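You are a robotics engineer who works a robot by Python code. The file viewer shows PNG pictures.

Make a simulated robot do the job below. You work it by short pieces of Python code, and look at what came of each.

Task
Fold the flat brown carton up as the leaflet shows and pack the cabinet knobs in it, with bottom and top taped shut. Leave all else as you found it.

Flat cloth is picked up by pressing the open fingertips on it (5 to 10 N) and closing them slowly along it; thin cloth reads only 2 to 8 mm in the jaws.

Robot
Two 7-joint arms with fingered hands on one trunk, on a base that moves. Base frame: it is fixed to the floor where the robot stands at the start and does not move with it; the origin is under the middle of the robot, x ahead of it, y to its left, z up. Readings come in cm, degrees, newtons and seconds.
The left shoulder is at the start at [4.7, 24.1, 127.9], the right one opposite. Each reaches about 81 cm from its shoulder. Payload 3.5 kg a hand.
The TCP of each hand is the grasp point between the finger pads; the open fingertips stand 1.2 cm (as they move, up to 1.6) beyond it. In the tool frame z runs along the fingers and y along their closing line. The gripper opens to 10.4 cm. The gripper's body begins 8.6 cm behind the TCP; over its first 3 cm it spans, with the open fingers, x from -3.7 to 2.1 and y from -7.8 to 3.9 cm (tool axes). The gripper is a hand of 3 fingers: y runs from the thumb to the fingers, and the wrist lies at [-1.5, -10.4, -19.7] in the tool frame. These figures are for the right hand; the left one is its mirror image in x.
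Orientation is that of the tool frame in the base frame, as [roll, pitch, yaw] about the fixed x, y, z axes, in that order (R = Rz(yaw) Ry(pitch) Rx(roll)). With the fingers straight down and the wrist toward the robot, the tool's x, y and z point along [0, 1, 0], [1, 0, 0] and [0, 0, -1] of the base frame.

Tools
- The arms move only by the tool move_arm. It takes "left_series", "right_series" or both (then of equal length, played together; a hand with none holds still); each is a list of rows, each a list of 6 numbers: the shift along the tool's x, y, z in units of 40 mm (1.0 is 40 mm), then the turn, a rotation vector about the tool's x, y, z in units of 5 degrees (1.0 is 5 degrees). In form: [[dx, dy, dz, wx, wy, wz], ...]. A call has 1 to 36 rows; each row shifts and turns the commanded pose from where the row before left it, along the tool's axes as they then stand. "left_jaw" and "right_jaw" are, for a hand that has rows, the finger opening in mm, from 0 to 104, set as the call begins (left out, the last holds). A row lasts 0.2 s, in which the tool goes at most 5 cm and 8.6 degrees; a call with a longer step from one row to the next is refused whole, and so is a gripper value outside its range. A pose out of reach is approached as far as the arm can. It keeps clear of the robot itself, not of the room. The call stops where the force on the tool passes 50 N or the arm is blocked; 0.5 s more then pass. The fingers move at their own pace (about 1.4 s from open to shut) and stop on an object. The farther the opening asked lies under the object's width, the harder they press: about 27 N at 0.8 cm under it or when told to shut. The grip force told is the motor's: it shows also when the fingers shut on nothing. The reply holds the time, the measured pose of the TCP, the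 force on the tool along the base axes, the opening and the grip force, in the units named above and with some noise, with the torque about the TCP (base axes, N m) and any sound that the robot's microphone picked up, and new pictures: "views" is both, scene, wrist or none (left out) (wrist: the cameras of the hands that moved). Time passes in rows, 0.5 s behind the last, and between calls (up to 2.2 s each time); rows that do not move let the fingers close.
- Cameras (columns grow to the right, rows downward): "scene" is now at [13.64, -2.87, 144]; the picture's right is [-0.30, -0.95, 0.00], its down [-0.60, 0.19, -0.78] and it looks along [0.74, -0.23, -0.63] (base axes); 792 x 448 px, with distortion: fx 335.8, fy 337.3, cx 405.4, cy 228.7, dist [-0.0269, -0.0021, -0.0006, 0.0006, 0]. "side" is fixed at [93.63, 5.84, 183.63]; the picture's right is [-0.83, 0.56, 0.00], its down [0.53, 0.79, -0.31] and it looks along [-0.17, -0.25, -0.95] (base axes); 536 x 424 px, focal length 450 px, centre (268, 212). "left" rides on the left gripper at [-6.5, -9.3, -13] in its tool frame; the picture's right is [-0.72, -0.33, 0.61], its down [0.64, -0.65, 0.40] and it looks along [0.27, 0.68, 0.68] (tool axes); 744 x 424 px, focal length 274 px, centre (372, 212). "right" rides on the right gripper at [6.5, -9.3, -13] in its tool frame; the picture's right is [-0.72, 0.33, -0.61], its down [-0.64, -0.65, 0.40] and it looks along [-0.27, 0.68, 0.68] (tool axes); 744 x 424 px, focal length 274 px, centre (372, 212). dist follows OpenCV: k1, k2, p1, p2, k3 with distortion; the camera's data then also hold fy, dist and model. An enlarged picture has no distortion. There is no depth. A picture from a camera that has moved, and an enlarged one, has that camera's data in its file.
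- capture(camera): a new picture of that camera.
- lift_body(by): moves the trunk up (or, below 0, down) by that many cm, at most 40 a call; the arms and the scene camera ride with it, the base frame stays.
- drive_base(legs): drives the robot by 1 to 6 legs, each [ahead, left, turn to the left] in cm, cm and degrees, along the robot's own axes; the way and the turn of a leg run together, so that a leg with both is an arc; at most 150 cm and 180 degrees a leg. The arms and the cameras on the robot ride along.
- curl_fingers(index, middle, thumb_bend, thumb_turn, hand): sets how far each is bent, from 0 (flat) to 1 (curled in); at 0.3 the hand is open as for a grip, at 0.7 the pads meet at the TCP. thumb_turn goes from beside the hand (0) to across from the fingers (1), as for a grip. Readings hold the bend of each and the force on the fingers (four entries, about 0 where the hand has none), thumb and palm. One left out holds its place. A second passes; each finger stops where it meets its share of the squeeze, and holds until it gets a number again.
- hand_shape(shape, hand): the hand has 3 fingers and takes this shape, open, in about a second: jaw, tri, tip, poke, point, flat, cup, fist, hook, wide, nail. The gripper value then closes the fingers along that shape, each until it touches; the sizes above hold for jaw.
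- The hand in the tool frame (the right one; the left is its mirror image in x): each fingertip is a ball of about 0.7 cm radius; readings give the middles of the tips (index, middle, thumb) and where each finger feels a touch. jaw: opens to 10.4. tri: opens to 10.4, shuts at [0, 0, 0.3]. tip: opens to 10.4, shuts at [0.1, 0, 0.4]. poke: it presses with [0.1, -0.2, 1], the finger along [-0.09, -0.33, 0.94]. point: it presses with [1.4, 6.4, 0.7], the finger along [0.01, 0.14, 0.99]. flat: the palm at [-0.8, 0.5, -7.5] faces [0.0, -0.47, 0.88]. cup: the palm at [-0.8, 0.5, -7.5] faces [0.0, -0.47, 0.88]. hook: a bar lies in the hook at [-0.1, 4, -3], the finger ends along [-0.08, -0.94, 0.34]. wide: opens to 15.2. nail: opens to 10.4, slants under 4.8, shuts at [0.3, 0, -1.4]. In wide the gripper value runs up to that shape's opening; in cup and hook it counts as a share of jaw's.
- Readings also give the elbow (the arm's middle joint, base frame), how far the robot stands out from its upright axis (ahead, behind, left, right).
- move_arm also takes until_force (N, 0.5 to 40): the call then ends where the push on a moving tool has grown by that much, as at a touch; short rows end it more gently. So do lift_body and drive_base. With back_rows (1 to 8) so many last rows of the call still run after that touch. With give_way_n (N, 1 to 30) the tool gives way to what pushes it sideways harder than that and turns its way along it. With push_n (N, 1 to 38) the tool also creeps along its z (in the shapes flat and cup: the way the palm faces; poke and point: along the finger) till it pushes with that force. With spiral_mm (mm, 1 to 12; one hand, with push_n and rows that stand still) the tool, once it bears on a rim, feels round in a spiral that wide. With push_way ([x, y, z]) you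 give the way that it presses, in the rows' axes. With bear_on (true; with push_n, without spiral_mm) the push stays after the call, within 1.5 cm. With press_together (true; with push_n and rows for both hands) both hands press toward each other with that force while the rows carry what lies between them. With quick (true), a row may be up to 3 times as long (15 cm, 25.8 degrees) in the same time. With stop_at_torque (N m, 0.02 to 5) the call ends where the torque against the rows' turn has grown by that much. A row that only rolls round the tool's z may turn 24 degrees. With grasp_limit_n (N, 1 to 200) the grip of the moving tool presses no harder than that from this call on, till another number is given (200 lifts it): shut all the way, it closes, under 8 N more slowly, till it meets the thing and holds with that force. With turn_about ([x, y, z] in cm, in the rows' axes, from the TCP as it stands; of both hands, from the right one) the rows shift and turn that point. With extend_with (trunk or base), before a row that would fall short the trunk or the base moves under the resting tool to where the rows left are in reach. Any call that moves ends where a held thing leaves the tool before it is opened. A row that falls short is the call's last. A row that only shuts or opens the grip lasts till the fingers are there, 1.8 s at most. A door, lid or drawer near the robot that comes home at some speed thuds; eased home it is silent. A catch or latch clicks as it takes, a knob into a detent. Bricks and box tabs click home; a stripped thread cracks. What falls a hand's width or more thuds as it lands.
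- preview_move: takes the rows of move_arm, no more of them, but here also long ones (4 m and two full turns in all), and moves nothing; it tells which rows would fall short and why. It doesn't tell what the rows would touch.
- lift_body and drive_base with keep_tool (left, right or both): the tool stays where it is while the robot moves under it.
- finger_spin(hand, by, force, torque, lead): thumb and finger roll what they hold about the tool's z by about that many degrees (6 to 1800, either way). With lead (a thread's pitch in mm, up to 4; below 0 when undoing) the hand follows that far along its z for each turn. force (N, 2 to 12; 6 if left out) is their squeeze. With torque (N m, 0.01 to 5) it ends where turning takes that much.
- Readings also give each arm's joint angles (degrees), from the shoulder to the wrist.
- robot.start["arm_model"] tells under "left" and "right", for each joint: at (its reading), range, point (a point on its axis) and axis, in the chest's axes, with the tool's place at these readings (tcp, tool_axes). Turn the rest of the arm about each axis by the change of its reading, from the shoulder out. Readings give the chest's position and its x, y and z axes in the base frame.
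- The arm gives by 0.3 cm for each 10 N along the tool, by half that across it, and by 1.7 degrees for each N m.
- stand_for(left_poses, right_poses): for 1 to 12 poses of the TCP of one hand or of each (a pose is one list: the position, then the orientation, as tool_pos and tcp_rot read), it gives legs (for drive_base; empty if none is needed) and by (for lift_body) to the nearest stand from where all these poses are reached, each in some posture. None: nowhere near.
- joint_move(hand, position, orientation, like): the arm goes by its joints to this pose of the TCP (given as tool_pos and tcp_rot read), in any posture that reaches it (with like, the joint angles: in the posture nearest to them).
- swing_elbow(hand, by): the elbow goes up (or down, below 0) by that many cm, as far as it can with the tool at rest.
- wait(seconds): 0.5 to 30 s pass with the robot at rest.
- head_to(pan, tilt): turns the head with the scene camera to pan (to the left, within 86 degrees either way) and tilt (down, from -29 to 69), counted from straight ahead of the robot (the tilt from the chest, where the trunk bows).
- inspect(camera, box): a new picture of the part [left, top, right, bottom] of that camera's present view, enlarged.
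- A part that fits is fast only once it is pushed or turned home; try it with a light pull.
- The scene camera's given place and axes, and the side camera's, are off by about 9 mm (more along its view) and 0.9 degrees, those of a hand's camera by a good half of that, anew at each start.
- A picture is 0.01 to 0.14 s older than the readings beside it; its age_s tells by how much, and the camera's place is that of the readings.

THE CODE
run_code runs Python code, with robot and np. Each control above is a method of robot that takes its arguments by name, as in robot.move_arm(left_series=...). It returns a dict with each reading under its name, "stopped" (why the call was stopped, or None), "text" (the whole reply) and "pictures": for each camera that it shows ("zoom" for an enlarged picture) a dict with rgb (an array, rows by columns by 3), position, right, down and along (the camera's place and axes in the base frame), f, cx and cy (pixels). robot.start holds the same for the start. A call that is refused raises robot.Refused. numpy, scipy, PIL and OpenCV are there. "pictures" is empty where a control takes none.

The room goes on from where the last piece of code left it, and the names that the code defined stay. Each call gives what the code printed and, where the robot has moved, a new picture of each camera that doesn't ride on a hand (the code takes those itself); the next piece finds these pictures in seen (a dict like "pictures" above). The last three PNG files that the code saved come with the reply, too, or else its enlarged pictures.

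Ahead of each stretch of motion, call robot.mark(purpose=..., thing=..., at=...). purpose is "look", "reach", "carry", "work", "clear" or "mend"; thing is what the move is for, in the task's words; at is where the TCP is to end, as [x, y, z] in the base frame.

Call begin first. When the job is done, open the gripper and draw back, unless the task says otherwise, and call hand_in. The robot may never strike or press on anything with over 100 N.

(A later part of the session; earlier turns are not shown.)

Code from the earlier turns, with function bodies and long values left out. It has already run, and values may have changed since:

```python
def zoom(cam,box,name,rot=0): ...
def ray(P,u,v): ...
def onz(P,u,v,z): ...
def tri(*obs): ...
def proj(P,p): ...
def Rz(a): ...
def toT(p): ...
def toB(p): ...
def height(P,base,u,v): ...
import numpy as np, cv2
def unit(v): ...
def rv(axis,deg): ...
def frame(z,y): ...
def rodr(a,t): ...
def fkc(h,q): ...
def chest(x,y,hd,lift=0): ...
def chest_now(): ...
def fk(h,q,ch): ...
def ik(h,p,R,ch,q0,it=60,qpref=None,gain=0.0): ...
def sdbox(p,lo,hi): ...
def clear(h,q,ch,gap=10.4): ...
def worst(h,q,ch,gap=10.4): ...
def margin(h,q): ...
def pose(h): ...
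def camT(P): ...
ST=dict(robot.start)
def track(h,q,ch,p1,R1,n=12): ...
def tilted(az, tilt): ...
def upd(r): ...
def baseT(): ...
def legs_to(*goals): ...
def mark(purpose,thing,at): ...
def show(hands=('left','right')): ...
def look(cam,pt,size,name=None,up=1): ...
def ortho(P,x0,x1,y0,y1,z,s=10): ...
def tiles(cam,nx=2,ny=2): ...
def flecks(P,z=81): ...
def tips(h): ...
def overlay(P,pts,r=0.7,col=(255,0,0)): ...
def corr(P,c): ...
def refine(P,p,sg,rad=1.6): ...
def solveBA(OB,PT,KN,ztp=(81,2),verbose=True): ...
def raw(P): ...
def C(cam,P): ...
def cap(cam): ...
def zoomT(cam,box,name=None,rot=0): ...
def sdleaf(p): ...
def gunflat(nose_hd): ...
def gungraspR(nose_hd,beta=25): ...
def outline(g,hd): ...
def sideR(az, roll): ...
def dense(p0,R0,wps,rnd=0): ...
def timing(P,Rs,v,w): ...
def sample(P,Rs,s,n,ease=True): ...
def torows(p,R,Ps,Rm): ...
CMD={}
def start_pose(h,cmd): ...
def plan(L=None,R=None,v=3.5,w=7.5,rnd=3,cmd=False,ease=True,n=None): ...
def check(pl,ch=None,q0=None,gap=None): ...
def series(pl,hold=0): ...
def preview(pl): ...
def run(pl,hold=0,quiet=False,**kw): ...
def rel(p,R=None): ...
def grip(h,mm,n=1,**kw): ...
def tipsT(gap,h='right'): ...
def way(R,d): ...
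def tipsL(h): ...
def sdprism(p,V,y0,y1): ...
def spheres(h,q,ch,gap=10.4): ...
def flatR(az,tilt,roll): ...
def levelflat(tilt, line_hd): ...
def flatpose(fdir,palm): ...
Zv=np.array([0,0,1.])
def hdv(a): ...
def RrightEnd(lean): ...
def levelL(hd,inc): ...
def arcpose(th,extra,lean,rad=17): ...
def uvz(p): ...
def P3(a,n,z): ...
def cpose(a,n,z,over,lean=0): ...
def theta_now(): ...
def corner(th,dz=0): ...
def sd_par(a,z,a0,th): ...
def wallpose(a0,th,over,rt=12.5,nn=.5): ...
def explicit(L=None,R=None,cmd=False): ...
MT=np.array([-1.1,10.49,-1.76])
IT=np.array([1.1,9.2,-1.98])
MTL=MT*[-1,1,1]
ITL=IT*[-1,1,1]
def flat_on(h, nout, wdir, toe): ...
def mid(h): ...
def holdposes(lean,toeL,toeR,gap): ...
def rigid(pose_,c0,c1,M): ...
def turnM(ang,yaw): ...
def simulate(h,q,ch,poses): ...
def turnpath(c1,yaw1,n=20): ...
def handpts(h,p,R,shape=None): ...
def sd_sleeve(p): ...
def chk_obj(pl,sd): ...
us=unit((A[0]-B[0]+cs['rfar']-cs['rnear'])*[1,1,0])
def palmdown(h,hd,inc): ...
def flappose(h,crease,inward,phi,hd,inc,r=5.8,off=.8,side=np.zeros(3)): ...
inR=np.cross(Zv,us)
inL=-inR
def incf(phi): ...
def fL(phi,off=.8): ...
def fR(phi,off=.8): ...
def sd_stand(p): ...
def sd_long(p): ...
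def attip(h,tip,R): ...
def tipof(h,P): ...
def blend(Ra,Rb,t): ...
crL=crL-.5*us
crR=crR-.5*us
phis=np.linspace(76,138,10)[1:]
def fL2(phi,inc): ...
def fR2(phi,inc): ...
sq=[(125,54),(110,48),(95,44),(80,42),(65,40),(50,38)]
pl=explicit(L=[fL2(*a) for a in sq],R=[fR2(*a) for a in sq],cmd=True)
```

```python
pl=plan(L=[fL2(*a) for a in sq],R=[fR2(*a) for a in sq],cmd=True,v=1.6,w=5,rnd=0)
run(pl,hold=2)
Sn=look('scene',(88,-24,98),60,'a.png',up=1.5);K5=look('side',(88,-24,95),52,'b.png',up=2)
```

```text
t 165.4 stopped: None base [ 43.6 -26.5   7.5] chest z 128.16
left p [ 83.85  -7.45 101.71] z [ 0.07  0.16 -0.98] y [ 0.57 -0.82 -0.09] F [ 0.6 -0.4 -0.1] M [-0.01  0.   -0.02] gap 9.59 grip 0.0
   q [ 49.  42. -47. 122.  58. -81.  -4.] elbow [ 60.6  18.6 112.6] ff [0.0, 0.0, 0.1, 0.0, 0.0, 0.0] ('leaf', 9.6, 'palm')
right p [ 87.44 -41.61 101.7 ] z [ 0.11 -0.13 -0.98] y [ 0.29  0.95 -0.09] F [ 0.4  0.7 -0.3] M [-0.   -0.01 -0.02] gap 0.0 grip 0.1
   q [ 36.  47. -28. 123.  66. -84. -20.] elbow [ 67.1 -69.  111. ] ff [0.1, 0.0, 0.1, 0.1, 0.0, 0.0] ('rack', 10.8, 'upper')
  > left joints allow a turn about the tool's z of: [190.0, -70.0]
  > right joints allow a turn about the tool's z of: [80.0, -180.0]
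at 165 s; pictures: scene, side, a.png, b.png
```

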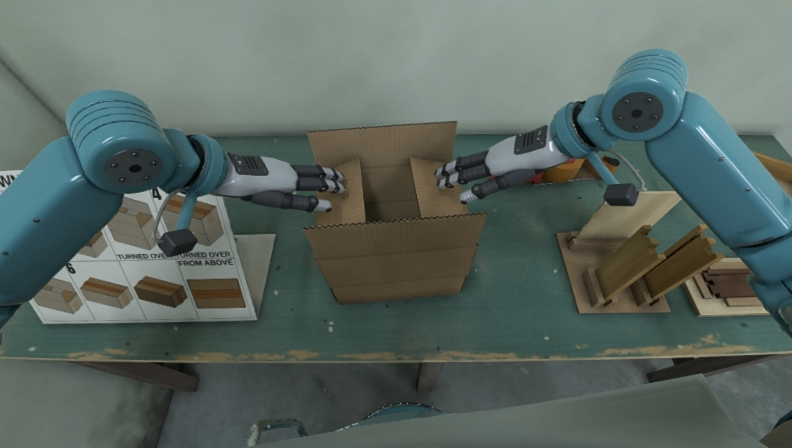

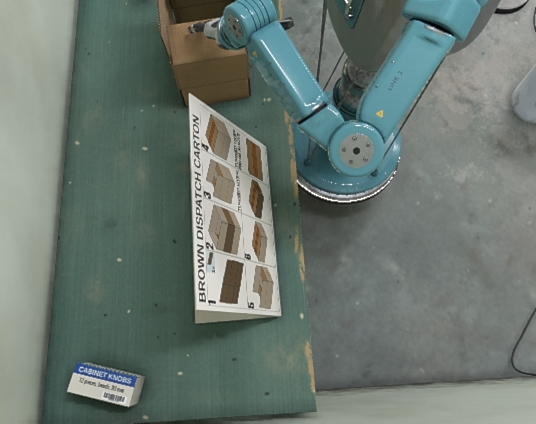

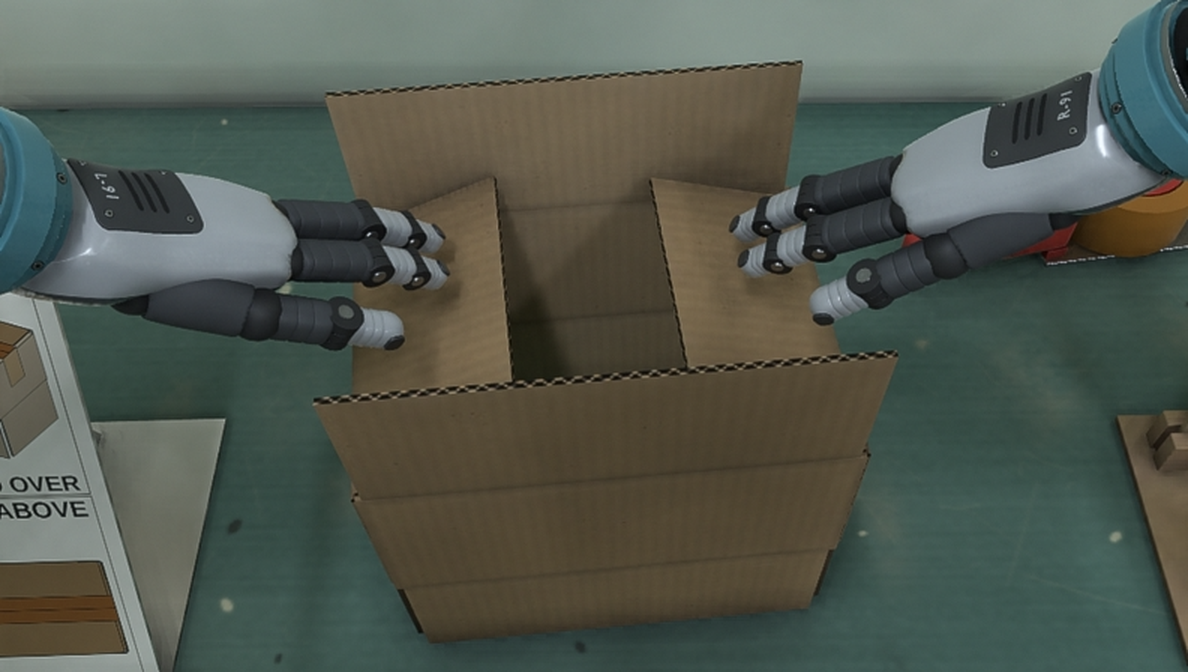

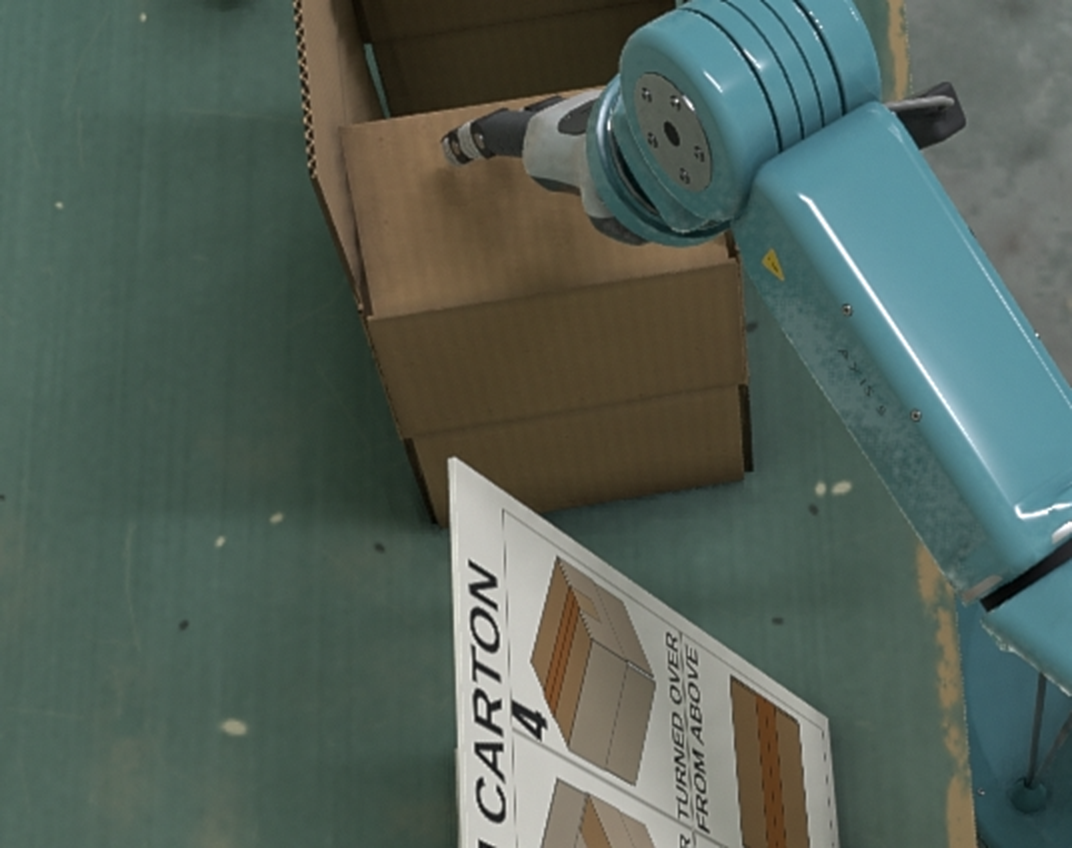

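```python
cs={n:onz(Sn,*uv,107.13) for n,uv in dict(farL=(327,95),farR=(802,62),nearL=(314,401),nearR=(897,352)).items()};print(cs)
bc=np.mean(list(cs.values()),0);ul=unit((cs['farL']-cs['farR']+cs['nearL']-cs['nearR'])*[1,1,0]);hl=np.degrees(np.arctan2(ul[1],ul[0]));print(bc,hl)
ch=chest_now();nearc=(cs['nearL']+cs['nearR'])/2
def yawpath(P0,c0,c1,ang,n=16):
    return [rigid(P0,c0,c0+(c1-c0)*s,Rz(np.radians(ang*s))) for s in np.linspace(0,1,n+1)[1:]]
c1=np.array([98,-26,bc[2]])
for lf in (0,5):
  ch=chest(*baseT(),lf)
  for h,ang,al,ro in [('left',-hl,-7,0),('left',-hl,-7,-12),('left',-hl,-7,12),('right',180-hl,-6,0),('right',180-hl,-6,-20)]:
    P0=(nearc+al*ul-[0,0,3],sideR(hl-90,ro));q,e=track(h,np.array(ST[h+'_joint angles']),ch,*P0,14)
    q2,info=simulate(h,q,ch,yawpath(P0,bc,c1,ang));print(lf,h,ro,q.round(),round(e,2),q2.round(),info)
def gunR(al,beta=25,trav=180):
    t=hdv(trav);a=t*np.cos(np.radians(al))+Zv*np.sin(np.radians(al));b=-t*np.sin(np.radians(al))+Zv*np.cos(np.radians(al));zg=np.cross(a,b)
    return a,b,frame(zg*np.cos(np.radians(beta))-a*np.sin(np.radians(beta)),b)
def gunpose(roller,al,beta=25,ga=18):
    a,b,R=gunR(al,beta);return np.array(roller)+ga*a+3.37*b,R
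for lf in (0,5):
 for beta in (25,40):
  ch=chest(*baseT(),lf);Rg=gungraspR(-72,beta);q,e=track('right',np.array(ST['right_joint angles']),ch,(109.8,-56,82.7),Rg,14);print(lf,beta,'grasp',q.round(),round(e,2),clear('right',q,ch)['rack'])
  for r,al in [((105,-52,87),90),((111.2,-26,93.5),90),((111.2,-26,99),85),((100,-26,100.2),65),((86,-26,100.2),45),((84.8,-26,93.5),42),((83,-26,93.5),65)]:
    q,e=track('right',q,ch,*gunpose(r,al,beta),10);print('    ',r,al,q.round(),round(e,2),clear('right',q,ch)['rack'],fk('right',q,ch)[2][5])
```

```text
{'farL': array([ 95.71, -11.29, 107.13]), 'farR': array([ 97.87, -34.25, 107.13]), 'nearL': array([ 78.24, -13.4 , 107.13]), 'nearR': array([ 80.37, -36.45, 107.13])}
[ 88.04 -23.85 107.13] 95.32131246676998
0 left 0 [  74.   -6.  -84.  109.   35. -113.   97.] 0.0 [ 81.  25. -77.  82. 103. -68. -47.] {'step': 13, 'margin': 6, 'err': 0.0, 'min6': 58, 'worst': ('leaf', 12.6, 'fore')}
0 left -12 [  45.   -6.  -65.  117.    6. -114.   73.] 0.0 [ 67.  11. -47.  67.  86. -95. -47.] {'step': 10, 'margin': 4, 'err': 0.0, 'min6': 85, 'worst': ('leaf', 9.6, 'fore')}
0 left 12 [  84.  -13.  -91.  100.   46. -114.   98.] 0.0 [ 92.  32. -94.  95. 103. -48. -44.] {'step': 16, 'margin': 4, 'err': 0.01, 'min6': 44, 'worst': ('leaf', 13.0, 'cam')}
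0 right 0 [  71.   31.  -79.  141.   38. -113.   96.] 0.01 [ 82.  26. -72.  51. 106. -75. -63.] {'step': 12, 'margin': 3, 'err': 0.01, 'min6': 57, 'worst': ('wallB', 14.2, 'wrist')}
0 right -20 [  95.   15. -102.  131.   57. -113.  108.] 0.0 [  99.   39. -107.   80.  116.  -38.  -60.] {'step': 19, 'margin': 7, 'err': 0.01, 'min6': 29, 'worst': ('rack', 20.9, 'cam')}
5 left 0 [  47.   -8.  -73.  107.    4. -115.   74.] 0.0 [ 66.  21. -62.  80.  88. -75. -49.] {'step': 11, 'margin': 3, 'err': 0.0, 'min6': 69, 'worst': ('leaf', 12.3, 'fore')}
5 left -12 [  37.   -4.  -66.  115.   -1. -106.   71.] 0.0 [ 65.  12. -53.  64.  88. -89. -52.] {'step': 10, 'margin': 12, 'err': 0.0, 'min6': 76, 'worst': ('leaf', 11.1, 'fore')}
5 left 12 [  72.  -12.  -92.   98.   33. -114.   93.] 0.0 [  90.   30. -102.   93.  104.  -41.  -48.] {'step': 19, 'margin': 4, 'err': 0.01, 'min6': 36, 'worst': ('leaf', 13.0, 'cam')}
5 right 0 [  42.   26.  -64.  138.   13. -115.   73.] 0.0 [ 72.  22. -56.  48.  91. -78. -67.] {'step': 13, 'margin': 6, 'err': 0.0, 'min6': 64, 'worst': ('rack', 10.1, 'upper')}
5 right -20 [  86.   15. -105.  128.   46. -113.  106.] 0.0 [  96.   37. -112.   78.  120.  -32.  -66.] {'step': 35, 'margin': 7, 'err': 0.01, 'min6': 15, 'worst': ('rack', 20.9, 'cam')}
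0 25 grasp [ 40.  25. -29.  58.  10. -46.   1.] 0.0 (3.2, 'fore')
     (105, -52, 87) 90 [ 42.  30.   7.  58.  83. -70.   5.] 0.0 (6.4, 'fore') [ 97.93 -70.52 111.97]
     (111.2, -26, 93.5) 90 [ 58.   7. -11.  56.  60. -53.  28.] 0.0 (12.7, 'upper') [104.12 -44.52 118.47]
     (111.2, -26, 99) 85 [ 57.   9. -11.  69.  56. -56.  35.] 0.0 (11.8, 'upper') [101.97 -44.52 123.26]
     (100, -26, 100.2) 65 [ 24.  13. -11. 122.  43. -52.  43.] 0.0 (9.9, 'upper') [ 83.03 -44.52 119.84]
     (86, -26, 100.2) 45 [-18.  24. -22. 144.  31. -16.  25.] 4.86 (18.3, 'wrist') [ 64.78 -44.44 109.5 ]
     (84.8, -26, 93.5) 42 [-24.  31. -29. 139.  28.   4.  20.] 0.0 (18.6, 'wrist') [ 61.51 -44.52 104.95]
     (83, -26, 93.5) 65 [-14.  17. -17. 144.  31. -37.  40.] 2.72 (18.0, 'wrist') [ 67.04 -44.48 111.35]
0 40 grasp [ 38.  21. -34.  57. -12. -49.  12.] 0.01 (4.2, 'fore')
     (105, -52, 87) 90 [ 42.  30.   6.  68.  68. -73.  10.] 0.0 (7.0, 'upper') [ 97.93 -68.09 116.53]
     (111.2, -26, 93.5) 90 [ 62.   6. -13.  58.  44. -62.  33.] 0.0 (14.8, 'upper') [104.12 -42.08 123.03]
     (111.2, -26, 99) 85 [ 62.   7. -13.  70.  42. -66.  38.] 0.0 (14.2, 'upper') [101.57 -42.09 127.8 ]
     (100, -26, 100.2) 65 [ 30.  12. -16. 127.  26. -68.  49.] 0.0 (8.6, 'upper') [ 81.11 -42.08 123.97]
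     (86, -26, 100.2) 45 [-13.  30. -38. 144. -32. -32.  71.] 10.5 (20.8, 'fore') [ 62.16 -41.41 108.91]
     (84.8, -26, 93.5) 42 [-25.  29. -37. 144. -60. -17.  90.] 1.41 (23.1, 'wrist') [ 58.24 -41.97 106.96]
     (83, -26, 93.5) 65 [ 30.  50. -64. 144. -19. -61. 107.] 8.21 (11.7, 'upper') [ 67.85 -42.13 113.14]
5 25 grasp [ 42.  19. -28.  42.   6. -35.   1.] 0.0 (4.8, 'fore')
     (105, -52, 87) 90 [ 42.  29.   6.  49.  87. -68.  -5.] 0.0 (8.4, 'wrist') [ 97.93 -70.52 111.97]
     (111.2, -26, 93.5) 90 [ 55.   7. -11.  50.  65. -48.  19.] 0.0 (16.0, 'upper') [104.12 -44.52 118.47]
     (111.2, -26, 99) 85 [ 53.   9. -12.  66.  60. -51.  29.] 0.0 (14.5, 'upper') [101.97 -44.52 123.26]
     (100, -26, 100.2) 65 [ 18.  13. -11. 118.  46. -44.  34.] 0.0 (12.9, 'fore') [ 83.03 -44.52 119.84]
     (86, -26, 100.2) 45 [-22.  26. -23. 143.  41.  -8.  12.] 0.0 (20.7, 'wrist') [ 63.34 -44.52 112.86]
     (84.8, -26, 93.5) 42 [-20.  36. -36. 129.  37.  17.  11.] 0.0 (18.6, 'wrist') [ 61.51 -44.52 104.95]
     (83, -26, 93.5) 65 [-20.  14. -15. 140.  42. -31.  23.] 0.0 (19.4, 'wrist') [ 66.03 -44.52 113.14]
5 40 grasp [ 41.  15. -32.  40. -22. -37.  18.] 0.0 (7.6, 'fore')
     (105, -52, 87) 90 [ 40.  29.   5.  62.  70. -69.   3.] 0.0 (10.6, 'fore') [ 97.93 -68.09 116.53]
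     (111.2, -26, 93.5) 90 [ 58.   5. -12.  54.  45. -56.  27.] 0.0 (17.6, 'upper') [104.12 -42.08 123.03]
     (111.2, -26, 99) 85 [ 56.   7. -13.  69.  42. -61.  34.] 0.0 (16.4, 'upper') [101.57 -42.09 127.8 ]
     (100, -26, 100.2) 65 [ 22.  11. -15. 125.  26. -59.  42.] 0.0 (12.7, 'upper') [ 81.11 -42.08 123.97]
     (86, -26, 100.2) 45 [-26.  18. -28. 144.  -9. -19.  41.] 4.28 (24.1, 'wrist') [ 60.66 -41.65 113.04]
     (84.8, -26, 93.5) 42 [-35.  17. -26. 136. -13.   1.  40.] 0.01 (23.4, 'wrist') [ 58.12 -42.09 108.  ]
     (83, -26, 93.5) 65 [-12.  23. -29. 144.  -2. -43.  58.] 2.77 (22.1, 'fore') [ 64.88 -41.91 115.5 ]
at 165 s; pictures: none, as the robot has not moved
```

```python
Ppin=(nearc-7*ul-[0,0,3.5],sideR(hl-90,-12))
mark('reach','flat brown carton',Ppin[0])
upd(robot.lift_body(by=6));show()
print(tips('left'),tips('right'))
pL,RL_=pose('left');pR,RR_=pose('right')
Rwait=palmdown('right',70,25)
wR=[attip('right',tips('right')[:2].mean(0)+[1,-6,1],RR_),attip('right',(97,-44,109),Rwait)]
wL=[(pL+[0,0,3],RL_),(Ppin[0]+[-1,3,10.5],Ppin[1])]
pl=plan(L=wL,R=wR,v=3.2,w=8,rnd=1.5);check(pl);chk_obj(pl,sd_stand);preview(pl)
```

```text
t 166.7 stopped: None base [ 43.6 -26.5   7.5] chest z 134.25
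left p [ 83.96  -7.4  107.43] z [ 0.07  0.16 -0.98] y [ 0.57 -0.82 -0.09] F [-0.1  0.   0. ] M [-0.    0.04 -0.03] gap 9.59 grip 0.0
   q [ 48.  41. -48. 120.  59. -80.  -5.] elbow [ 60.2  18.3 118.9] ff [0.0, 0.0, 0.0, 0.1, 0.0, 0.0] ('leaf', 12.6, 'palm')
right p [ 87.37 -41.54 107.59] z [ 0.11 -0.13 -0.98] y [ 0.29  0.95 -0.09] F [-0.5 -0.6  0.7] M [ 0.01 -0.   -0.01] gap 0.0 grip 0.1
   q [ 39.  50. -35. 120.  68. -79. -19.] elbow [ 66.7 -70.  118.8] ff [0.1, 0.0, 0.0, 0.0, 0.0, 0.0] ('rack', 17.6, 'upper')
[[ 88.27 -16.27 108.75]
 [ 90.73 -15.76 108.56]
 [ 83.48 -15.13 110.93]] [[ 88.78 -31.79 108.86]
 [ 91.24 -31.49 108.58]
 [ 84.71 -34.37 111.14]]
left 10 rows; ik err 0.0 worst ('leaf', 13.4, 'palm', 0) q [  65.    4.  -72.  123.   31. -113.   94.] elbow [ 71.3   0.7 120.9]
right 10 rows; ik err 0.01 worst ('rack', 14.6, 'palm', 9) q [ 31.  58. -22.  92.  96. -70. -53.] elbow [ 63.9 -73.2 120.3]
left [2.  3.9 4.6 5.3 5.9 6.4 6.8 7.2 7.5 7.7]
right [0.7 1.  1.3 2.  3.1 4.2 5.4 6.6 8.  8.6]
every row is in reach
left fingertips at the last pose, as now bent (base frame): [[61.8, -69.6, 117.0], [63.6, -68.1, 116.2], [57.3, -70.1, 119.9]]
right fingertips at the last pose, as now bent (base frame): [[60.2, -86.5, 109.5], [62.5, -87.5, 109.2], [55.0, -87.0, 111.2]]
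at 167 s; pictures: scene, side
```

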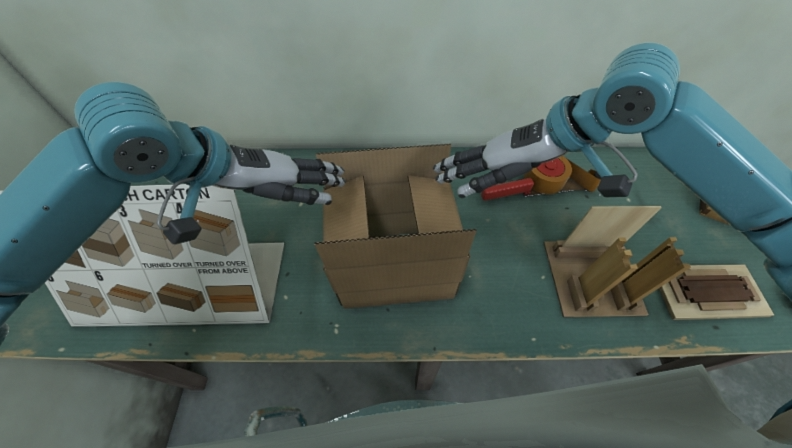

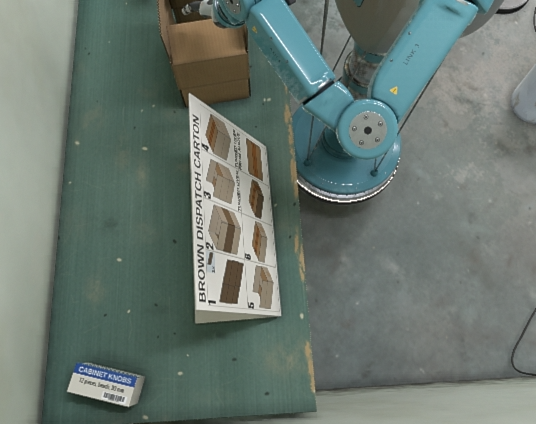

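```python
import inspect as _insp
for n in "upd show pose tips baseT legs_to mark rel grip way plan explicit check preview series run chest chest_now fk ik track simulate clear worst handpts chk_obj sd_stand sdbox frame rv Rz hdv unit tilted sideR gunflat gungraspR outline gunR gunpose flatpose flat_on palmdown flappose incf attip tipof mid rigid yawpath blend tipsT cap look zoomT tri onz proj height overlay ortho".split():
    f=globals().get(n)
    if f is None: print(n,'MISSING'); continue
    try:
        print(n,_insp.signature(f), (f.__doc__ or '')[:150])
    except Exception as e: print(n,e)
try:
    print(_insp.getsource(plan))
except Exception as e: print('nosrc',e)
show(['left','right'])
Ps=cap('scene'); Pd=cap('side')
from PIL import Image
Image.fromarray(Ps['rgb']).save('a.png'); Image.fromarray(Pd['rgb']).save('b.png')
```

```text
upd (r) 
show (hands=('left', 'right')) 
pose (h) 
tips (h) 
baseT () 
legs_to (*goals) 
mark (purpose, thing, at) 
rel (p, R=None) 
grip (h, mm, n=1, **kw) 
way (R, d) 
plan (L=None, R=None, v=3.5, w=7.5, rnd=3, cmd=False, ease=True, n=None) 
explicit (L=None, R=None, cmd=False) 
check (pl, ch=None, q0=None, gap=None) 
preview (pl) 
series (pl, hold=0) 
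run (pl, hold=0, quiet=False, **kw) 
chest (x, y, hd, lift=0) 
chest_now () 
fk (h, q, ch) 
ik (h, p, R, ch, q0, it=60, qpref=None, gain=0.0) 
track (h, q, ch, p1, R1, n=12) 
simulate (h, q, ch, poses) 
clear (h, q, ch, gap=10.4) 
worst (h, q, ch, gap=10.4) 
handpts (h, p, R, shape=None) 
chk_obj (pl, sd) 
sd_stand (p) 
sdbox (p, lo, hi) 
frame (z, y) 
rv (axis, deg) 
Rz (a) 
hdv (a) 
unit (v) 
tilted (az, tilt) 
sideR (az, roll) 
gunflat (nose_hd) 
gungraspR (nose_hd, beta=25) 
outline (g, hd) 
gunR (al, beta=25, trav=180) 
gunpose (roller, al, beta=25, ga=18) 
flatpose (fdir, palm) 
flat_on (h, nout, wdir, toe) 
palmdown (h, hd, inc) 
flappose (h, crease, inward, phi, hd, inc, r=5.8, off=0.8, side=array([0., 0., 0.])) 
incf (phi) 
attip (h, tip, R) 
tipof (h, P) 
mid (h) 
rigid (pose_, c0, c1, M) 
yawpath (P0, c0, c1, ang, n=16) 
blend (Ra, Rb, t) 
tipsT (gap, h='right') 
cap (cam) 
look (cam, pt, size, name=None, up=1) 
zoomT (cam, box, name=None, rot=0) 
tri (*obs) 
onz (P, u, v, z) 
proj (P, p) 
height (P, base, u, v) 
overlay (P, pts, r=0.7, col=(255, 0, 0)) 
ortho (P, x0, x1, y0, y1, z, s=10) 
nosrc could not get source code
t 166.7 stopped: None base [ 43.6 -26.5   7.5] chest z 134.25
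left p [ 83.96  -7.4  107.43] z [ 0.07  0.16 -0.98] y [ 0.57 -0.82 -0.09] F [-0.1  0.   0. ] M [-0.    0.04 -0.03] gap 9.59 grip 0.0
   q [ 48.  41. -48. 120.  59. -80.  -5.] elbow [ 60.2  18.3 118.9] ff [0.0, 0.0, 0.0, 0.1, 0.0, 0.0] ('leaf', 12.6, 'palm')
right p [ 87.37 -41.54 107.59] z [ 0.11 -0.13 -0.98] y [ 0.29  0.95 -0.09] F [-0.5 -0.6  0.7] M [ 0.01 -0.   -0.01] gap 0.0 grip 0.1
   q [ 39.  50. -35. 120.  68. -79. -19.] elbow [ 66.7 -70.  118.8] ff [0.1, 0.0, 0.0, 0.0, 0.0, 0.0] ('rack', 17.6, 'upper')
at 167 s; pictures: a.png, b.png
```

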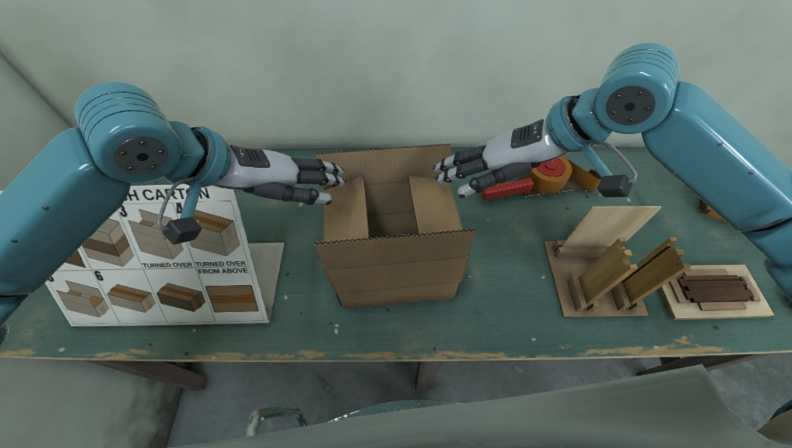

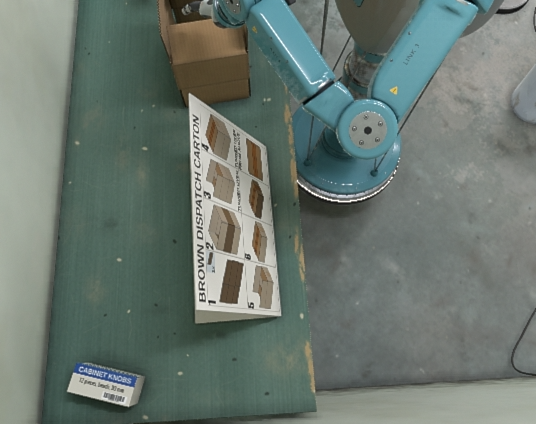

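```python
import dis
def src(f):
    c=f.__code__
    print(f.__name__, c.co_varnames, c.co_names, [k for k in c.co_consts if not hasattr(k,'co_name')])
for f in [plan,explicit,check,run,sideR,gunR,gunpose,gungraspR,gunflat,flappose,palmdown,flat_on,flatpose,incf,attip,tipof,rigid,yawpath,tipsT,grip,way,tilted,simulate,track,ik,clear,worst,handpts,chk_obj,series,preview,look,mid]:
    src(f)
print(type(pl), pl.keys() if isinstance(pl,dict) else len(pl))
print(Ppin, nearc, ul, hl, bc)
print(sideR(0,0)); print(sideR(0,-12)); print(gunR(90)); print(gunR(45)); print(gunpose(np.array([0,0,0.]),45)); print(gungraspR(0))
print(MT,IT,MTL,ITL)
zoomT('side',[170,90,300,330],'a.png',rot=-90) if True else None
```

```text
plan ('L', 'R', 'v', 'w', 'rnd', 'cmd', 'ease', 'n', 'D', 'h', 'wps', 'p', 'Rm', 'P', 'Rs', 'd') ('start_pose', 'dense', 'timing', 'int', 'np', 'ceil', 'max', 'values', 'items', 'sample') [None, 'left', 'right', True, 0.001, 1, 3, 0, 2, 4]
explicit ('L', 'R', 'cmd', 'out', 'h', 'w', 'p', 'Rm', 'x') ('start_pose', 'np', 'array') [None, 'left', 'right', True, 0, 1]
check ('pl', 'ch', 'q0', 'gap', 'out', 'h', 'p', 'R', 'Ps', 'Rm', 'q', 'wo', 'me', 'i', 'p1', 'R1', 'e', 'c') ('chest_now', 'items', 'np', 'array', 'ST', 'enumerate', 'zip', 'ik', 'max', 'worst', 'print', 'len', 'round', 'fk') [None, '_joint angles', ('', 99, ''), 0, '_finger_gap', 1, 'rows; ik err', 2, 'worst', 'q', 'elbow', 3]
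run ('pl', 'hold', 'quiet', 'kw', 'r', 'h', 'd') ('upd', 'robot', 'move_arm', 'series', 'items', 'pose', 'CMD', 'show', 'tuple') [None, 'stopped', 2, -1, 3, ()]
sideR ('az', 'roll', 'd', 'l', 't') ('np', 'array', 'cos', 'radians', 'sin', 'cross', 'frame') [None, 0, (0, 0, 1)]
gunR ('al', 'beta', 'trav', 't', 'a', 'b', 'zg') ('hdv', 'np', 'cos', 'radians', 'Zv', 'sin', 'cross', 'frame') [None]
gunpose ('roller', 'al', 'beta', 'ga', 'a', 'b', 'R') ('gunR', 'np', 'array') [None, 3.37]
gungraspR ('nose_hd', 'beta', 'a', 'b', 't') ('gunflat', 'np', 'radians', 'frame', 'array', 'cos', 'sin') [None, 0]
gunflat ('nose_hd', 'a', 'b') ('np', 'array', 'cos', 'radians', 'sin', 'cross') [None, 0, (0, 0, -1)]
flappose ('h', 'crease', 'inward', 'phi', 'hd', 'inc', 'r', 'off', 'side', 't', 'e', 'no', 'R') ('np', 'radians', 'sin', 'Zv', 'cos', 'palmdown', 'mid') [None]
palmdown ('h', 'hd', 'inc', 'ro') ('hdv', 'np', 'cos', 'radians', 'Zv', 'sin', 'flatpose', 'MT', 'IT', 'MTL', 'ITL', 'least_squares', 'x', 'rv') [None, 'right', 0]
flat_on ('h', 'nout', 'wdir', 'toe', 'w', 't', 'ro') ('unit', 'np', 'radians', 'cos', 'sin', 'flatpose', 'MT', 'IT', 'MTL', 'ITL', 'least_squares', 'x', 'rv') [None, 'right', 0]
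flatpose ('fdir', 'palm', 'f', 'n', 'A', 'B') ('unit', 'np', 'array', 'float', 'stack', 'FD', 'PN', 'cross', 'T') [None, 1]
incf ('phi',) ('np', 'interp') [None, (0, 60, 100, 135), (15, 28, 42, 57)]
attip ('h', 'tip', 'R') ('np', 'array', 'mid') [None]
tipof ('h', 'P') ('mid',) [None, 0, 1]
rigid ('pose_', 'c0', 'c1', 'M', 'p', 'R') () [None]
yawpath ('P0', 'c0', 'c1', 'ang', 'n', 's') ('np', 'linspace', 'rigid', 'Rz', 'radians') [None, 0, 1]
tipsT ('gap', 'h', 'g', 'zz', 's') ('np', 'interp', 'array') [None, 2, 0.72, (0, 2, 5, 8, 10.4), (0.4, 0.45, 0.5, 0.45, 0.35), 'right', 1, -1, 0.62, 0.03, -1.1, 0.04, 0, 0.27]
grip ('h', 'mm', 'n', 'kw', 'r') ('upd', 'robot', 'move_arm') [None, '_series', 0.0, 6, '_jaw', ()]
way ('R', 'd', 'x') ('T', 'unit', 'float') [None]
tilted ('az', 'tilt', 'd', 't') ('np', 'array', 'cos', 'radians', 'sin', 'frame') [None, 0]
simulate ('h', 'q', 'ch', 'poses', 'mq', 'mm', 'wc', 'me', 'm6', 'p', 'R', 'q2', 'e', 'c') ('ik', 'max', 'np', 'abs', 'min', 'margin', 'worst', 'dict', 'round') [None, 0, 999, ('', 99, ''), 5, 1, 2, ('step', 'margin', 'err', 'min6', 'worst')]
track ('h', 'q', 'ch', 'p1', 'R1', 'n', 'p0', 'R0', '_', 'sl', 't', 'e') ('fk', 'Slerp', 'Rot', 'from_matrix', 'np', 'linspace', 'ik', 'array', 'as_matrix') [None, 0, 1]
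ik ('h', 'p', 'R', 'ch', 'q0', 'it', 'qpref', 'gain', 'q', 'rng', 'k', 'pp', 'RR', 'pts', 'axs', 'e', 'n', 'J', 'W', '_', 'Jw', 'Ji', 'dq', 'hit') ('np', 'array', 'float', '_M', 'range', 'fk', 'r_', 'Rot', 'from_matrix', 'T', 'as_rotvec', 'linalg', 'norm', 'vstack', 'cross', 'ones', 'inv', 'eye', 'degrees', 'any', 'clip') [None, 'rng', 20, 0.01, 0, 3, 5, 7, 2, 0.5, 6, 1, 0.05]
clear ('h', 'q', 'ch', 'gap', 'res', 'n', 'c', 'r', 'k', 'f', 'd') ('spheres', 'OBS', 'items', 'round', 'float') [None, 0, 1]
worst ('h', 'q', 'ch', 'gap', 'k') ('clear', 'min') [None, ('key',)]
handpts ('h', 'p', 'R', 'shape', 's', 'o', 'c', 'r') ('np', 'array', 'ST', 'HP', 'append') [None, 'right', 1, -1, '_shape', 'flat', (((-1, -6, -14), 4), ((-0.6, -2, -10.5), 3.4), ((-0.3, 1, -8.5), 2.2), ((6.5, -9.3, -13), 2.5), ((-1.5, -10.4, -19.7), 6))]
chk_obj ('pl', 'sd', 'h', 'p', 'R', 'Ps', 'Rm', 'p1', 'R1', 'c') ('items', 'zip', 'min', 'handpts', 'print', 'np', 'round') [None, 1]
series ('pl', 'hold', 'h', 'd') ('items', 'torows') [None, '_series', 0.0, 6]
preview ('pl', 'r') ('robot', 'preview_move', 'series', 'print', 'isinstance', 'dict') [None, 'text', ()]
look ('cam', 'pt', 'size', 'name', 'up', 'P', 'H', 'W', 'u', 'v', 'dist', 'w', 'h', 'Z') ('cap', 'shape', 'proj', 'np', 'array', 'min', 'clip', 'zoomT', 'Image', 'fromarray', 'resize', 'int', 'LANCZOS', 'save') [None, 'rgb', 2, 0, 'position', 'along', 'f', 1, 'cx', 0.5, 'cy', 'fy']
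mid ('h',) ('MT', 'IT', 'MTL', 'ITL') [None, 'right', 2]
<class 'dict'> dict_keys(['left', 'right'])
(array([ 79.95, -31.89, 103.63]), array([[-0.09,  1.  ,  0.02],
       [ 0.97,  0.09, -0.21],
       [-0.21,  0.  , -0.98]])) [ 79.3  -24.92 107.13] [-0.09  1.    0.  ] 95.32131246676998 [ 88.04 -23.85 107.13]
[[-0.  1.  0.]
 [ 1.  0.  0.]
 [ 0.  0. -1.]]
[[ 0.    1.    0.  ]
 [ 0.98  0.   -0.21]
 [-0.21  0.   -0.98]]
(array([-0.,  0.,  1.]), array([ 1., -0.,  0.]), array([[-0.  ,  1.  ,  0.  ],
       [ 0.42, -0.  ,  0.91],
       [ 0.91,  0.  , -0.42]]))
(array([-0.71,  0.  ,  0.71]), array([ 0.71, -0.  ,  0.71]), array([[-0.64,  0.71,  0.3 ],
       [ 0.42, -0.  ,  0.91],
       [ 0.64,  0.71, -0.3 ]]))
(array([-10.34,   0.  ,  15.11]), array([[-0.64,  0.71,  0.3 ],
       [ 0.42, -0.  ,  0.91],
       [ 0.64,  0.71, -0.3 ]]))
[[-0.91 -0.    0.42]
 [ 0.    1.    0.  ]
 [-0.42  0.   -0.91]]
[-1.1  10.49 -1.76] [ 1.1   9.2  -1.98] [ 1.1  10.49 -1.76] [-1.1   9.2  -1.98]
at 167 s; pictures: a.png
```

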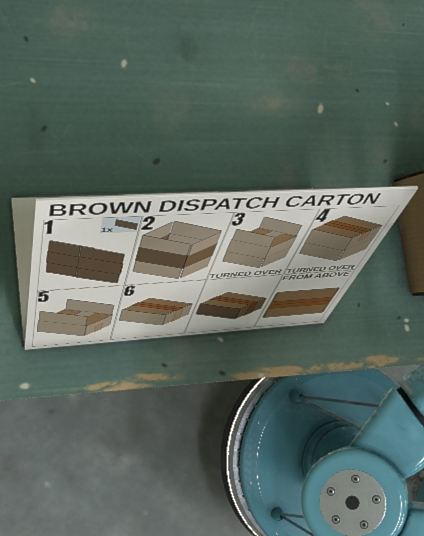

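```python
check(pl)
for h in pl: print(h,len(pl[h][2]),np.round(pl[h][2],1).tolist())
mark('reach','carton',Ppin[0]+np.array([-1,3,10.5]))
r=run(pl)
```

```text
left 10 rows; ik err 0.0 worst ('leaf', 13.4, 'palm', 0) q [  65.    4.  -72.  123.   31. -113.   94.] elbow [ 71.3   0.7 120.9]
right 10 rows; ik err 0.01 worst ('rack', 14.6, 'palm', 9) q [ 31.  58. -22.  92.  96. -70. -53.] elbow [ 63.9 -73.2 120.3]
left 10 [[84.0, -7.4, 109.0], [83.6, -9.1, 110.7], [82.9, -11.7, 111.2], [82.3, -14.4, 111.6], [81.7, -17.0, 112.1], [81.1, -19.7, 112.5], [80.5, -22.3, 113.0], [79.9, -24.9, 113.4], [79.3, -27.6, 113.9], [78.9, -28.9, 114.1]]
right 10 [[87.5, -42.3, 107.8], [87.8, -43.8, 108.1], [88.0, -45.4, 108.4], [88.4, -46.9, 108.6], [89.3, -48.2, 108.3], [90.3, -49.2, 107.7], [91.3, -50.3, 107.2], [92.3, -51.4, 106.6], [93.4, -52.4, 106.0], [93.9, -52.9, 105.7]]
t 169.0 stopped: None base [ 43.6 -26.5   7.5] chest z 134.25
left p [ 79.14 -28.95 114.49] z [ 0.03 -0.21 -0.98] y [1.   0.1  0.01] F [ 0.1 -0.5  0.3] M [-0.04  0.    0.03] gap 9.59 grip 0.0
   q [  64.    3.  -70.  123.   29. -115.   92.] elbow [ 70.8   0.3 120.1] ff [0.1, 0.0, 0.0, 0.0, 0.0, 0.0] ('leaf', 18.0, 'upper')
right p [ 93.71 -53.27 105.66] z [ 0.06  0.14 -0.99] y [0.33 0.93 0.15] F [-0.1 -0.5  0.5] M [ 0.   -0.02 -0.04] gap 0.0 grip 0.1
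   q [ 30.  58. -22.  91.  97. -70. -54.] elbow [ 63.6 -73.2 120.2] ff [0.1, 0.1, 0.0, 0.0, 0.0, 0.1] ('rack', 14.5, 'palm')
  > left joints allow a turn about the tool's z of: [260.0, -70.0]
  > right joints allow a turn about the tool's z of: [190.0, -130.0]
at 169 s; pictures: scene, side
```

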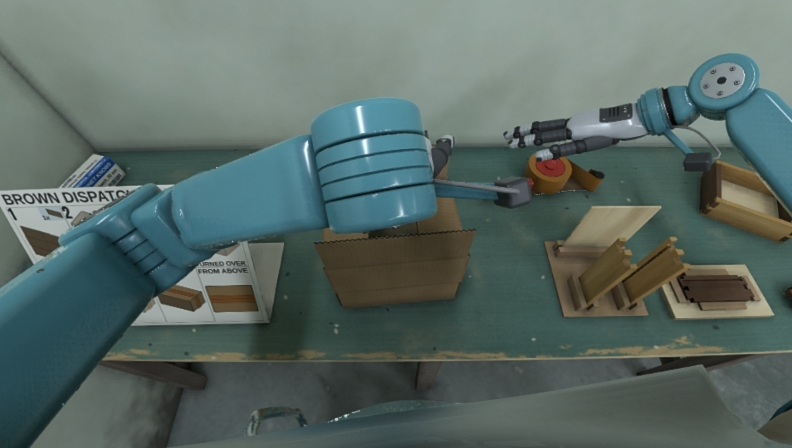

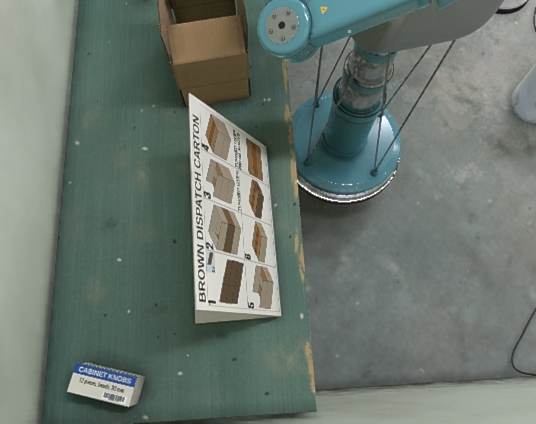

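```python
mark('reach','carton',Ppin[0])
upd(robot.hand_shape(shape='jaw',hand='left'))
print(tips('left'))
pl=plan(L=[(Ppin[0]+np.array([-0.3,1.0,5]),Ppin[1]),Ppin],v=2.0)
check(pl,gap=4.5)
r=run(pl,left_jaw=45)
print(tips('left'))
P=cap('left'); Image.fromarray(P['rgb']).save('a.png')
```

```text
[[ 85.15 -28.97 114.44]
 [ 85.3  -27.35 113.91]
 [ 74.03 -30.56 114.25]]
left 7 rows; ik err 0.0 worst ('leaf', 17.9, 'upper', 1) q [ 55.   3. -82. 111.  17. -99.  94.] elbow [ 68.2  -0.1 116.1]
t 171.7 stopped: None base [ 43.6 -26.5   7.5] chest z 134.27
left p [ 79.77 -31.89 103.54] z [ 0.02 -0.21 -0.98] y [ 1.    0.09 -0.  ] F [-0.3 -0.5  0.7] M [ 0.   -0.02  0.01] gap 4.5 grip 0.1
   q [ 63.   4. -89. 112.  23. -96. 102.] elbow [ 70.4   0.3 119.3] ff [0.0, 0.0, 0.0, 0.0, 0.0, 0.1] ('leaf', 17.9, 'upper')
  > left joints allow a turn about the tool's z of: [80.0, -80.0]
[[ 82.73 -32.29 103.31]
 [ 82.67 -30.65 102.94]
 [ 76.81 -32.27 103.23]]
at 172 s; pictures: scene, side, a.png
```

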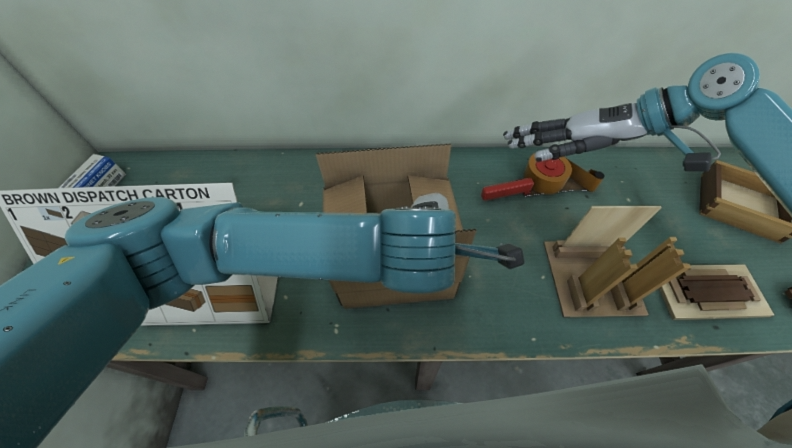

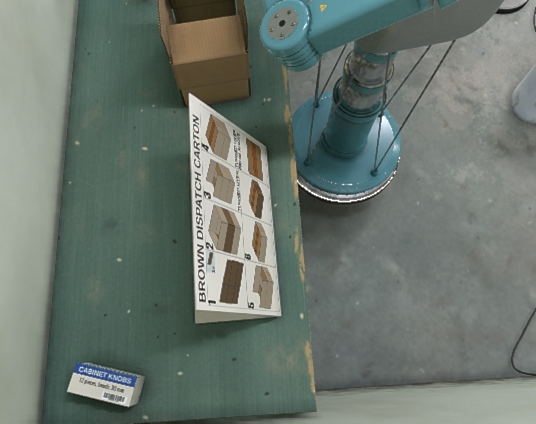

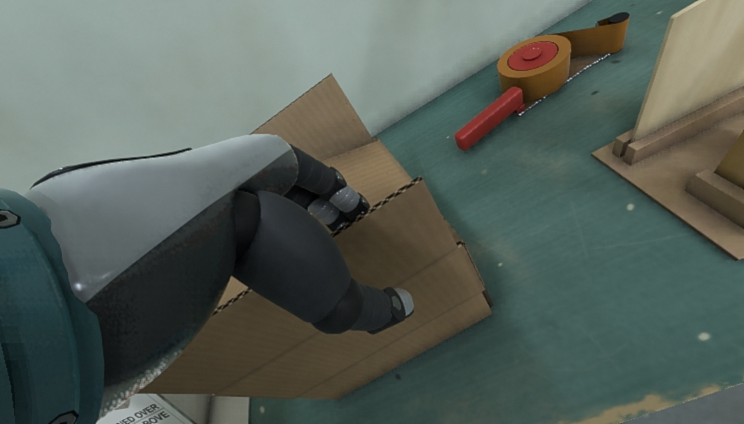

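```python
def tapepath(cx,cy,ztop=99.0,L=24.3,a0=100,tab=5.0,ga=18,beta=25):
    rr=1.17; xf=cx+L/2; xn=cx-L/2
    pts=[]
    for s in np.linspace(0,1,4): pts.append(((xf+rr,cy,ztop-tab+tab*s),a0-(a0-90)*s))
    for t in (30,60,90): pts.append(((xf+rr*np.cos(np.radians(t)),cy,ztop+rr*np.sin(np.radians(t))),90-t/90*10))
    for s in np.linspace(0,1,9)[1:]: pts.append(((xf-L*s,cy,ztop+rr),np.interp(s,[0,0.45,1],[80,70,40])))
    for t in (45,90): pts.append(((xn-rr*np.sin(np.radians(t)),cy,ztop+rr*np.cos(np.radians(t))),38))
    for s in (0.5,1): pts.append(((xn-rr,cy,ztop-tab*s),38))
    for a in (45,52,60): pts.append(((xn-rr,cy,ztop-tab),a))
    return [gunpose(np.array(p),a,beta,ga) for p,a in pts]
bx,by,bh=baseT()
print(bx,by,bh)
qR=np.array(ST['right_joint angles'])
for cx in (91,93,95):
  for lift in (8,12,16):
    ch=chest(bx,by,bh,lift)
    ps=tapepath(cx,-26)
    q,e=track('right',qR,ch,*ps[0],n=30)[:2]
    out=simulate('right',q,ch,ps)
    print(cx,lift,round(e,2),np.round(q),out)
try: print(np.round(outline(np.array([0,0,0.]),180),1))
except Exception as e: print(e)
```

```text
43.583348398308 -26.543681779129738 7.450000000000003
91 8 0.0 [ 53.  18. -33.  60.  75. -44.  39.] (array([-30.91,  28.45, -27.51, 139.22,   4.2 ,  -4.8 ,  52.05]), {'step': 15, 'margin': 2, 'err': 0.01, 'min6': 1, 'worst': ('wallB', 10.2, 'palm')})
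91 12 0.0 [ 51.  15. -32.  53.  79. -41.  29.] (array([-29.91,  28.59, -28.97, 130.79,  13.83,   3.03,  42.13]), {'step': 14, 'margin': 9, 'err': 0.01, 'min6': 3, 'worst': ('wallB', 10.2, 'palm')})
91 16 0.0 [ 51.  12. -30.  43.  85. -39.  16.] (array([-26.36,  30.34, -33.22, 121.86,  24.94,  11.12,  31.99]), {'step': 13, 'margin': 17, 'err': 0.01, 'min6': 4, 'worst': ('wallB', 10.2, 'palm')})
93 8 0.0 [ 57.  15. -32.  50.  79. -44.  31.] (array([-26.54,  28.66, -27.05, 137.74,   7.78,  -6.64,  51.66]), {'step': 14, 'margin': 4, 'err': 0.01, 'min6': 1, 'worst': ('wallB', 8.2, 'palm')})
93 12 0.0 [ 56.  12. -30.  41.  84. -42.  20.] (array([-25.91,  28.81, -28.74, 129.45,  17.23,   1.35,  41.57]), {'step': 14, 'margin': 12, 'err': 0.01, 'min6': 1, 'worst': ('wallB', 8.2, 'palm')})
93 16 0.01 [ 59.   7. -26.  25.  91. -41.   3.] (array([-22.61,  30.65, -33.29, 120.6 ,  28.27,   9.74,  31.33]), {'step': 19, 'margin': 20, 'err': 0.01, 'min6': 3, 'worst': ('wallB', 8.2, 'palm')})
95 8 0.0 [ 63.  11. -31.  36.  84. -44.  21.] (array([-22.26,  28.86, -26.7 , 135.96,  11.07,  -8.15,  51.41]), {'step': 14, 'margin': 6, 'err': 0.0, 'min6': 2, 'worst': ('wallB', 6.2, 'palm')})
95 12 0.01 [ 66.   6. -26.  18.  91. -43.   3.] (array([-21.93,  29.02, -28.61, 127.82,  19.65,  -0.05,  41.88]), {'step': 23, 'margin': 14, 'err': 0.01, 'min6': 0, 'worst': ('wallB', 6.2, 'palm')})
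95 16 1.07 [ 65.   4. -27.  12.  97. -40.  -5.] (array([-19.41,  30.16, -32.56, 119.08,  24.87,   8.13,  36.91]), {'step': 18, 'margin': 10, 'err': 1.07, 'min6': 2, 'worst': ('wallB', 7.2, 'palm')})
unsupported operand type(s) for *: 'dict' and 'float'
at 172 s; pictures: none, as the robot has not moved
```

```python
P0=CMD['left']
c0=np.array([bc[0],bc[1],P0[0][2]]); c1=np.array([92.5,-26,P0[0][2]])
path=yawpath(P0,c0,c1,-hl-1.0,n=20)
# small lift in the middle part
s=np.linspace(0,1,len(path))
path=[(p+np.array([0,0,0.45*min(1,si*10,(1-si)*10)]),R) for (p,R),si in zip(path,s)]
print(len(path),np.round(path[0][0],1),np.round(path[-1][0],1))
pl=explicit(L=path,cmd=True); check(pl,gap=0)
mark('reach','carton',P0[0])
grip('left',0,grasp_limit_n=22)
show(['left'])
```

```text
20 [ 79.5 -31.3 103.6] [ 85.4 -17.1 103.6]
left 20 rows; ik err 0.0 worst ('leaf', 12.1, 'wrist', 19) q [ 78.  24. -89.  78. 114. -65. -51.] elbow [ 70.2  11.3 127. ]
t 174.0 stopped: None base [ 43.6 -26.5   7.5] chest z 134.27
left p [ 79.77 -31.89 103.59] z [ 0.02 -0.21 -0.98] y [ 1.    0.09 -0.  ] F [ 0.6 -0.7  0.9] M [ 0.01 -0.01  0.01] gap 0.17 grip 21.7
   q [ 63.   4. -89. 112.  23. -96. 102.] elbow [ 70.5   0.6 119.3] ff [4.3, 2.8, 0.0, 0.1, 7.4, 0.1] ('leaf', 17.9, 'upper')
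  > left joints allow a turn about the tool's z of: [80.0, -80.0]
  > left_touch: [[-0.59, 0.11, 0.42], [1.07, 0.24, 0.37], [-0.01, -0.22, 0.32]]
at 174 s; pictures: scene, side
```

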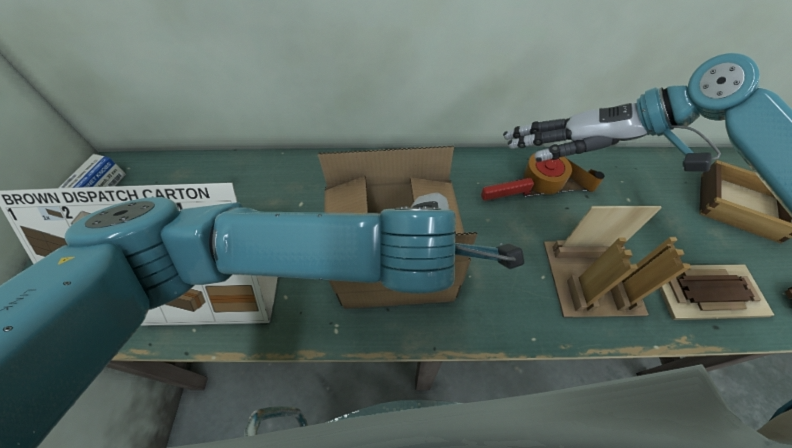

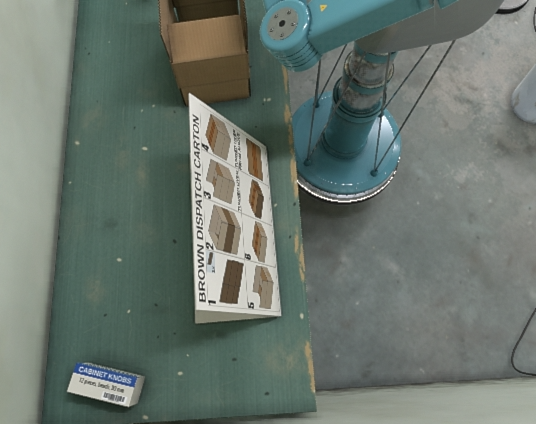

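```python
print(np.round(tips('right'),1))
mark('carry','carton',path[-1][0])
r=run(pl)
P=cap('left'); Image.fromarray(P['rgb']).save('a.png')
P=cap('right'); Image.fromarray(P['rgb']).save('b.png')
```

```text
[[ 95.6 -44.2 109.4]
 [ 98.  -43.9 109.1]
 [ 91.5 -47.2 111.2]]
t 178.5 stopped: None base [ 43.6 -26.5   7.5] chest z 134.25
left p [ 85.23 -17.06 103.46] z [-0.21  0.   -0.98] y [-0.01 -1.    0.  ] F [ 0.6 -1.4  0.7] M [-0.03 -0.01  0.04] gap 0.02 grip 22.1
   q [ 77.  25. -87.  78. 113. -66. -50.] elbow [ 69.9  11.5 126.2] ff [14.1, 6.8, 0.0, 0.0, 20.3, 0.1] ('leaf', 12.0, 'wrist')
  > left joints allow a turn about the tool's z of: [60.0, -220.0]
  > left_touch: [[-0.93, 0.21, 0.4], [1.09, 0.09, 0.32], [-0.05, -0.2, 0.3]]
at 179 s; pictures: scene, side, a.png, b.png
```

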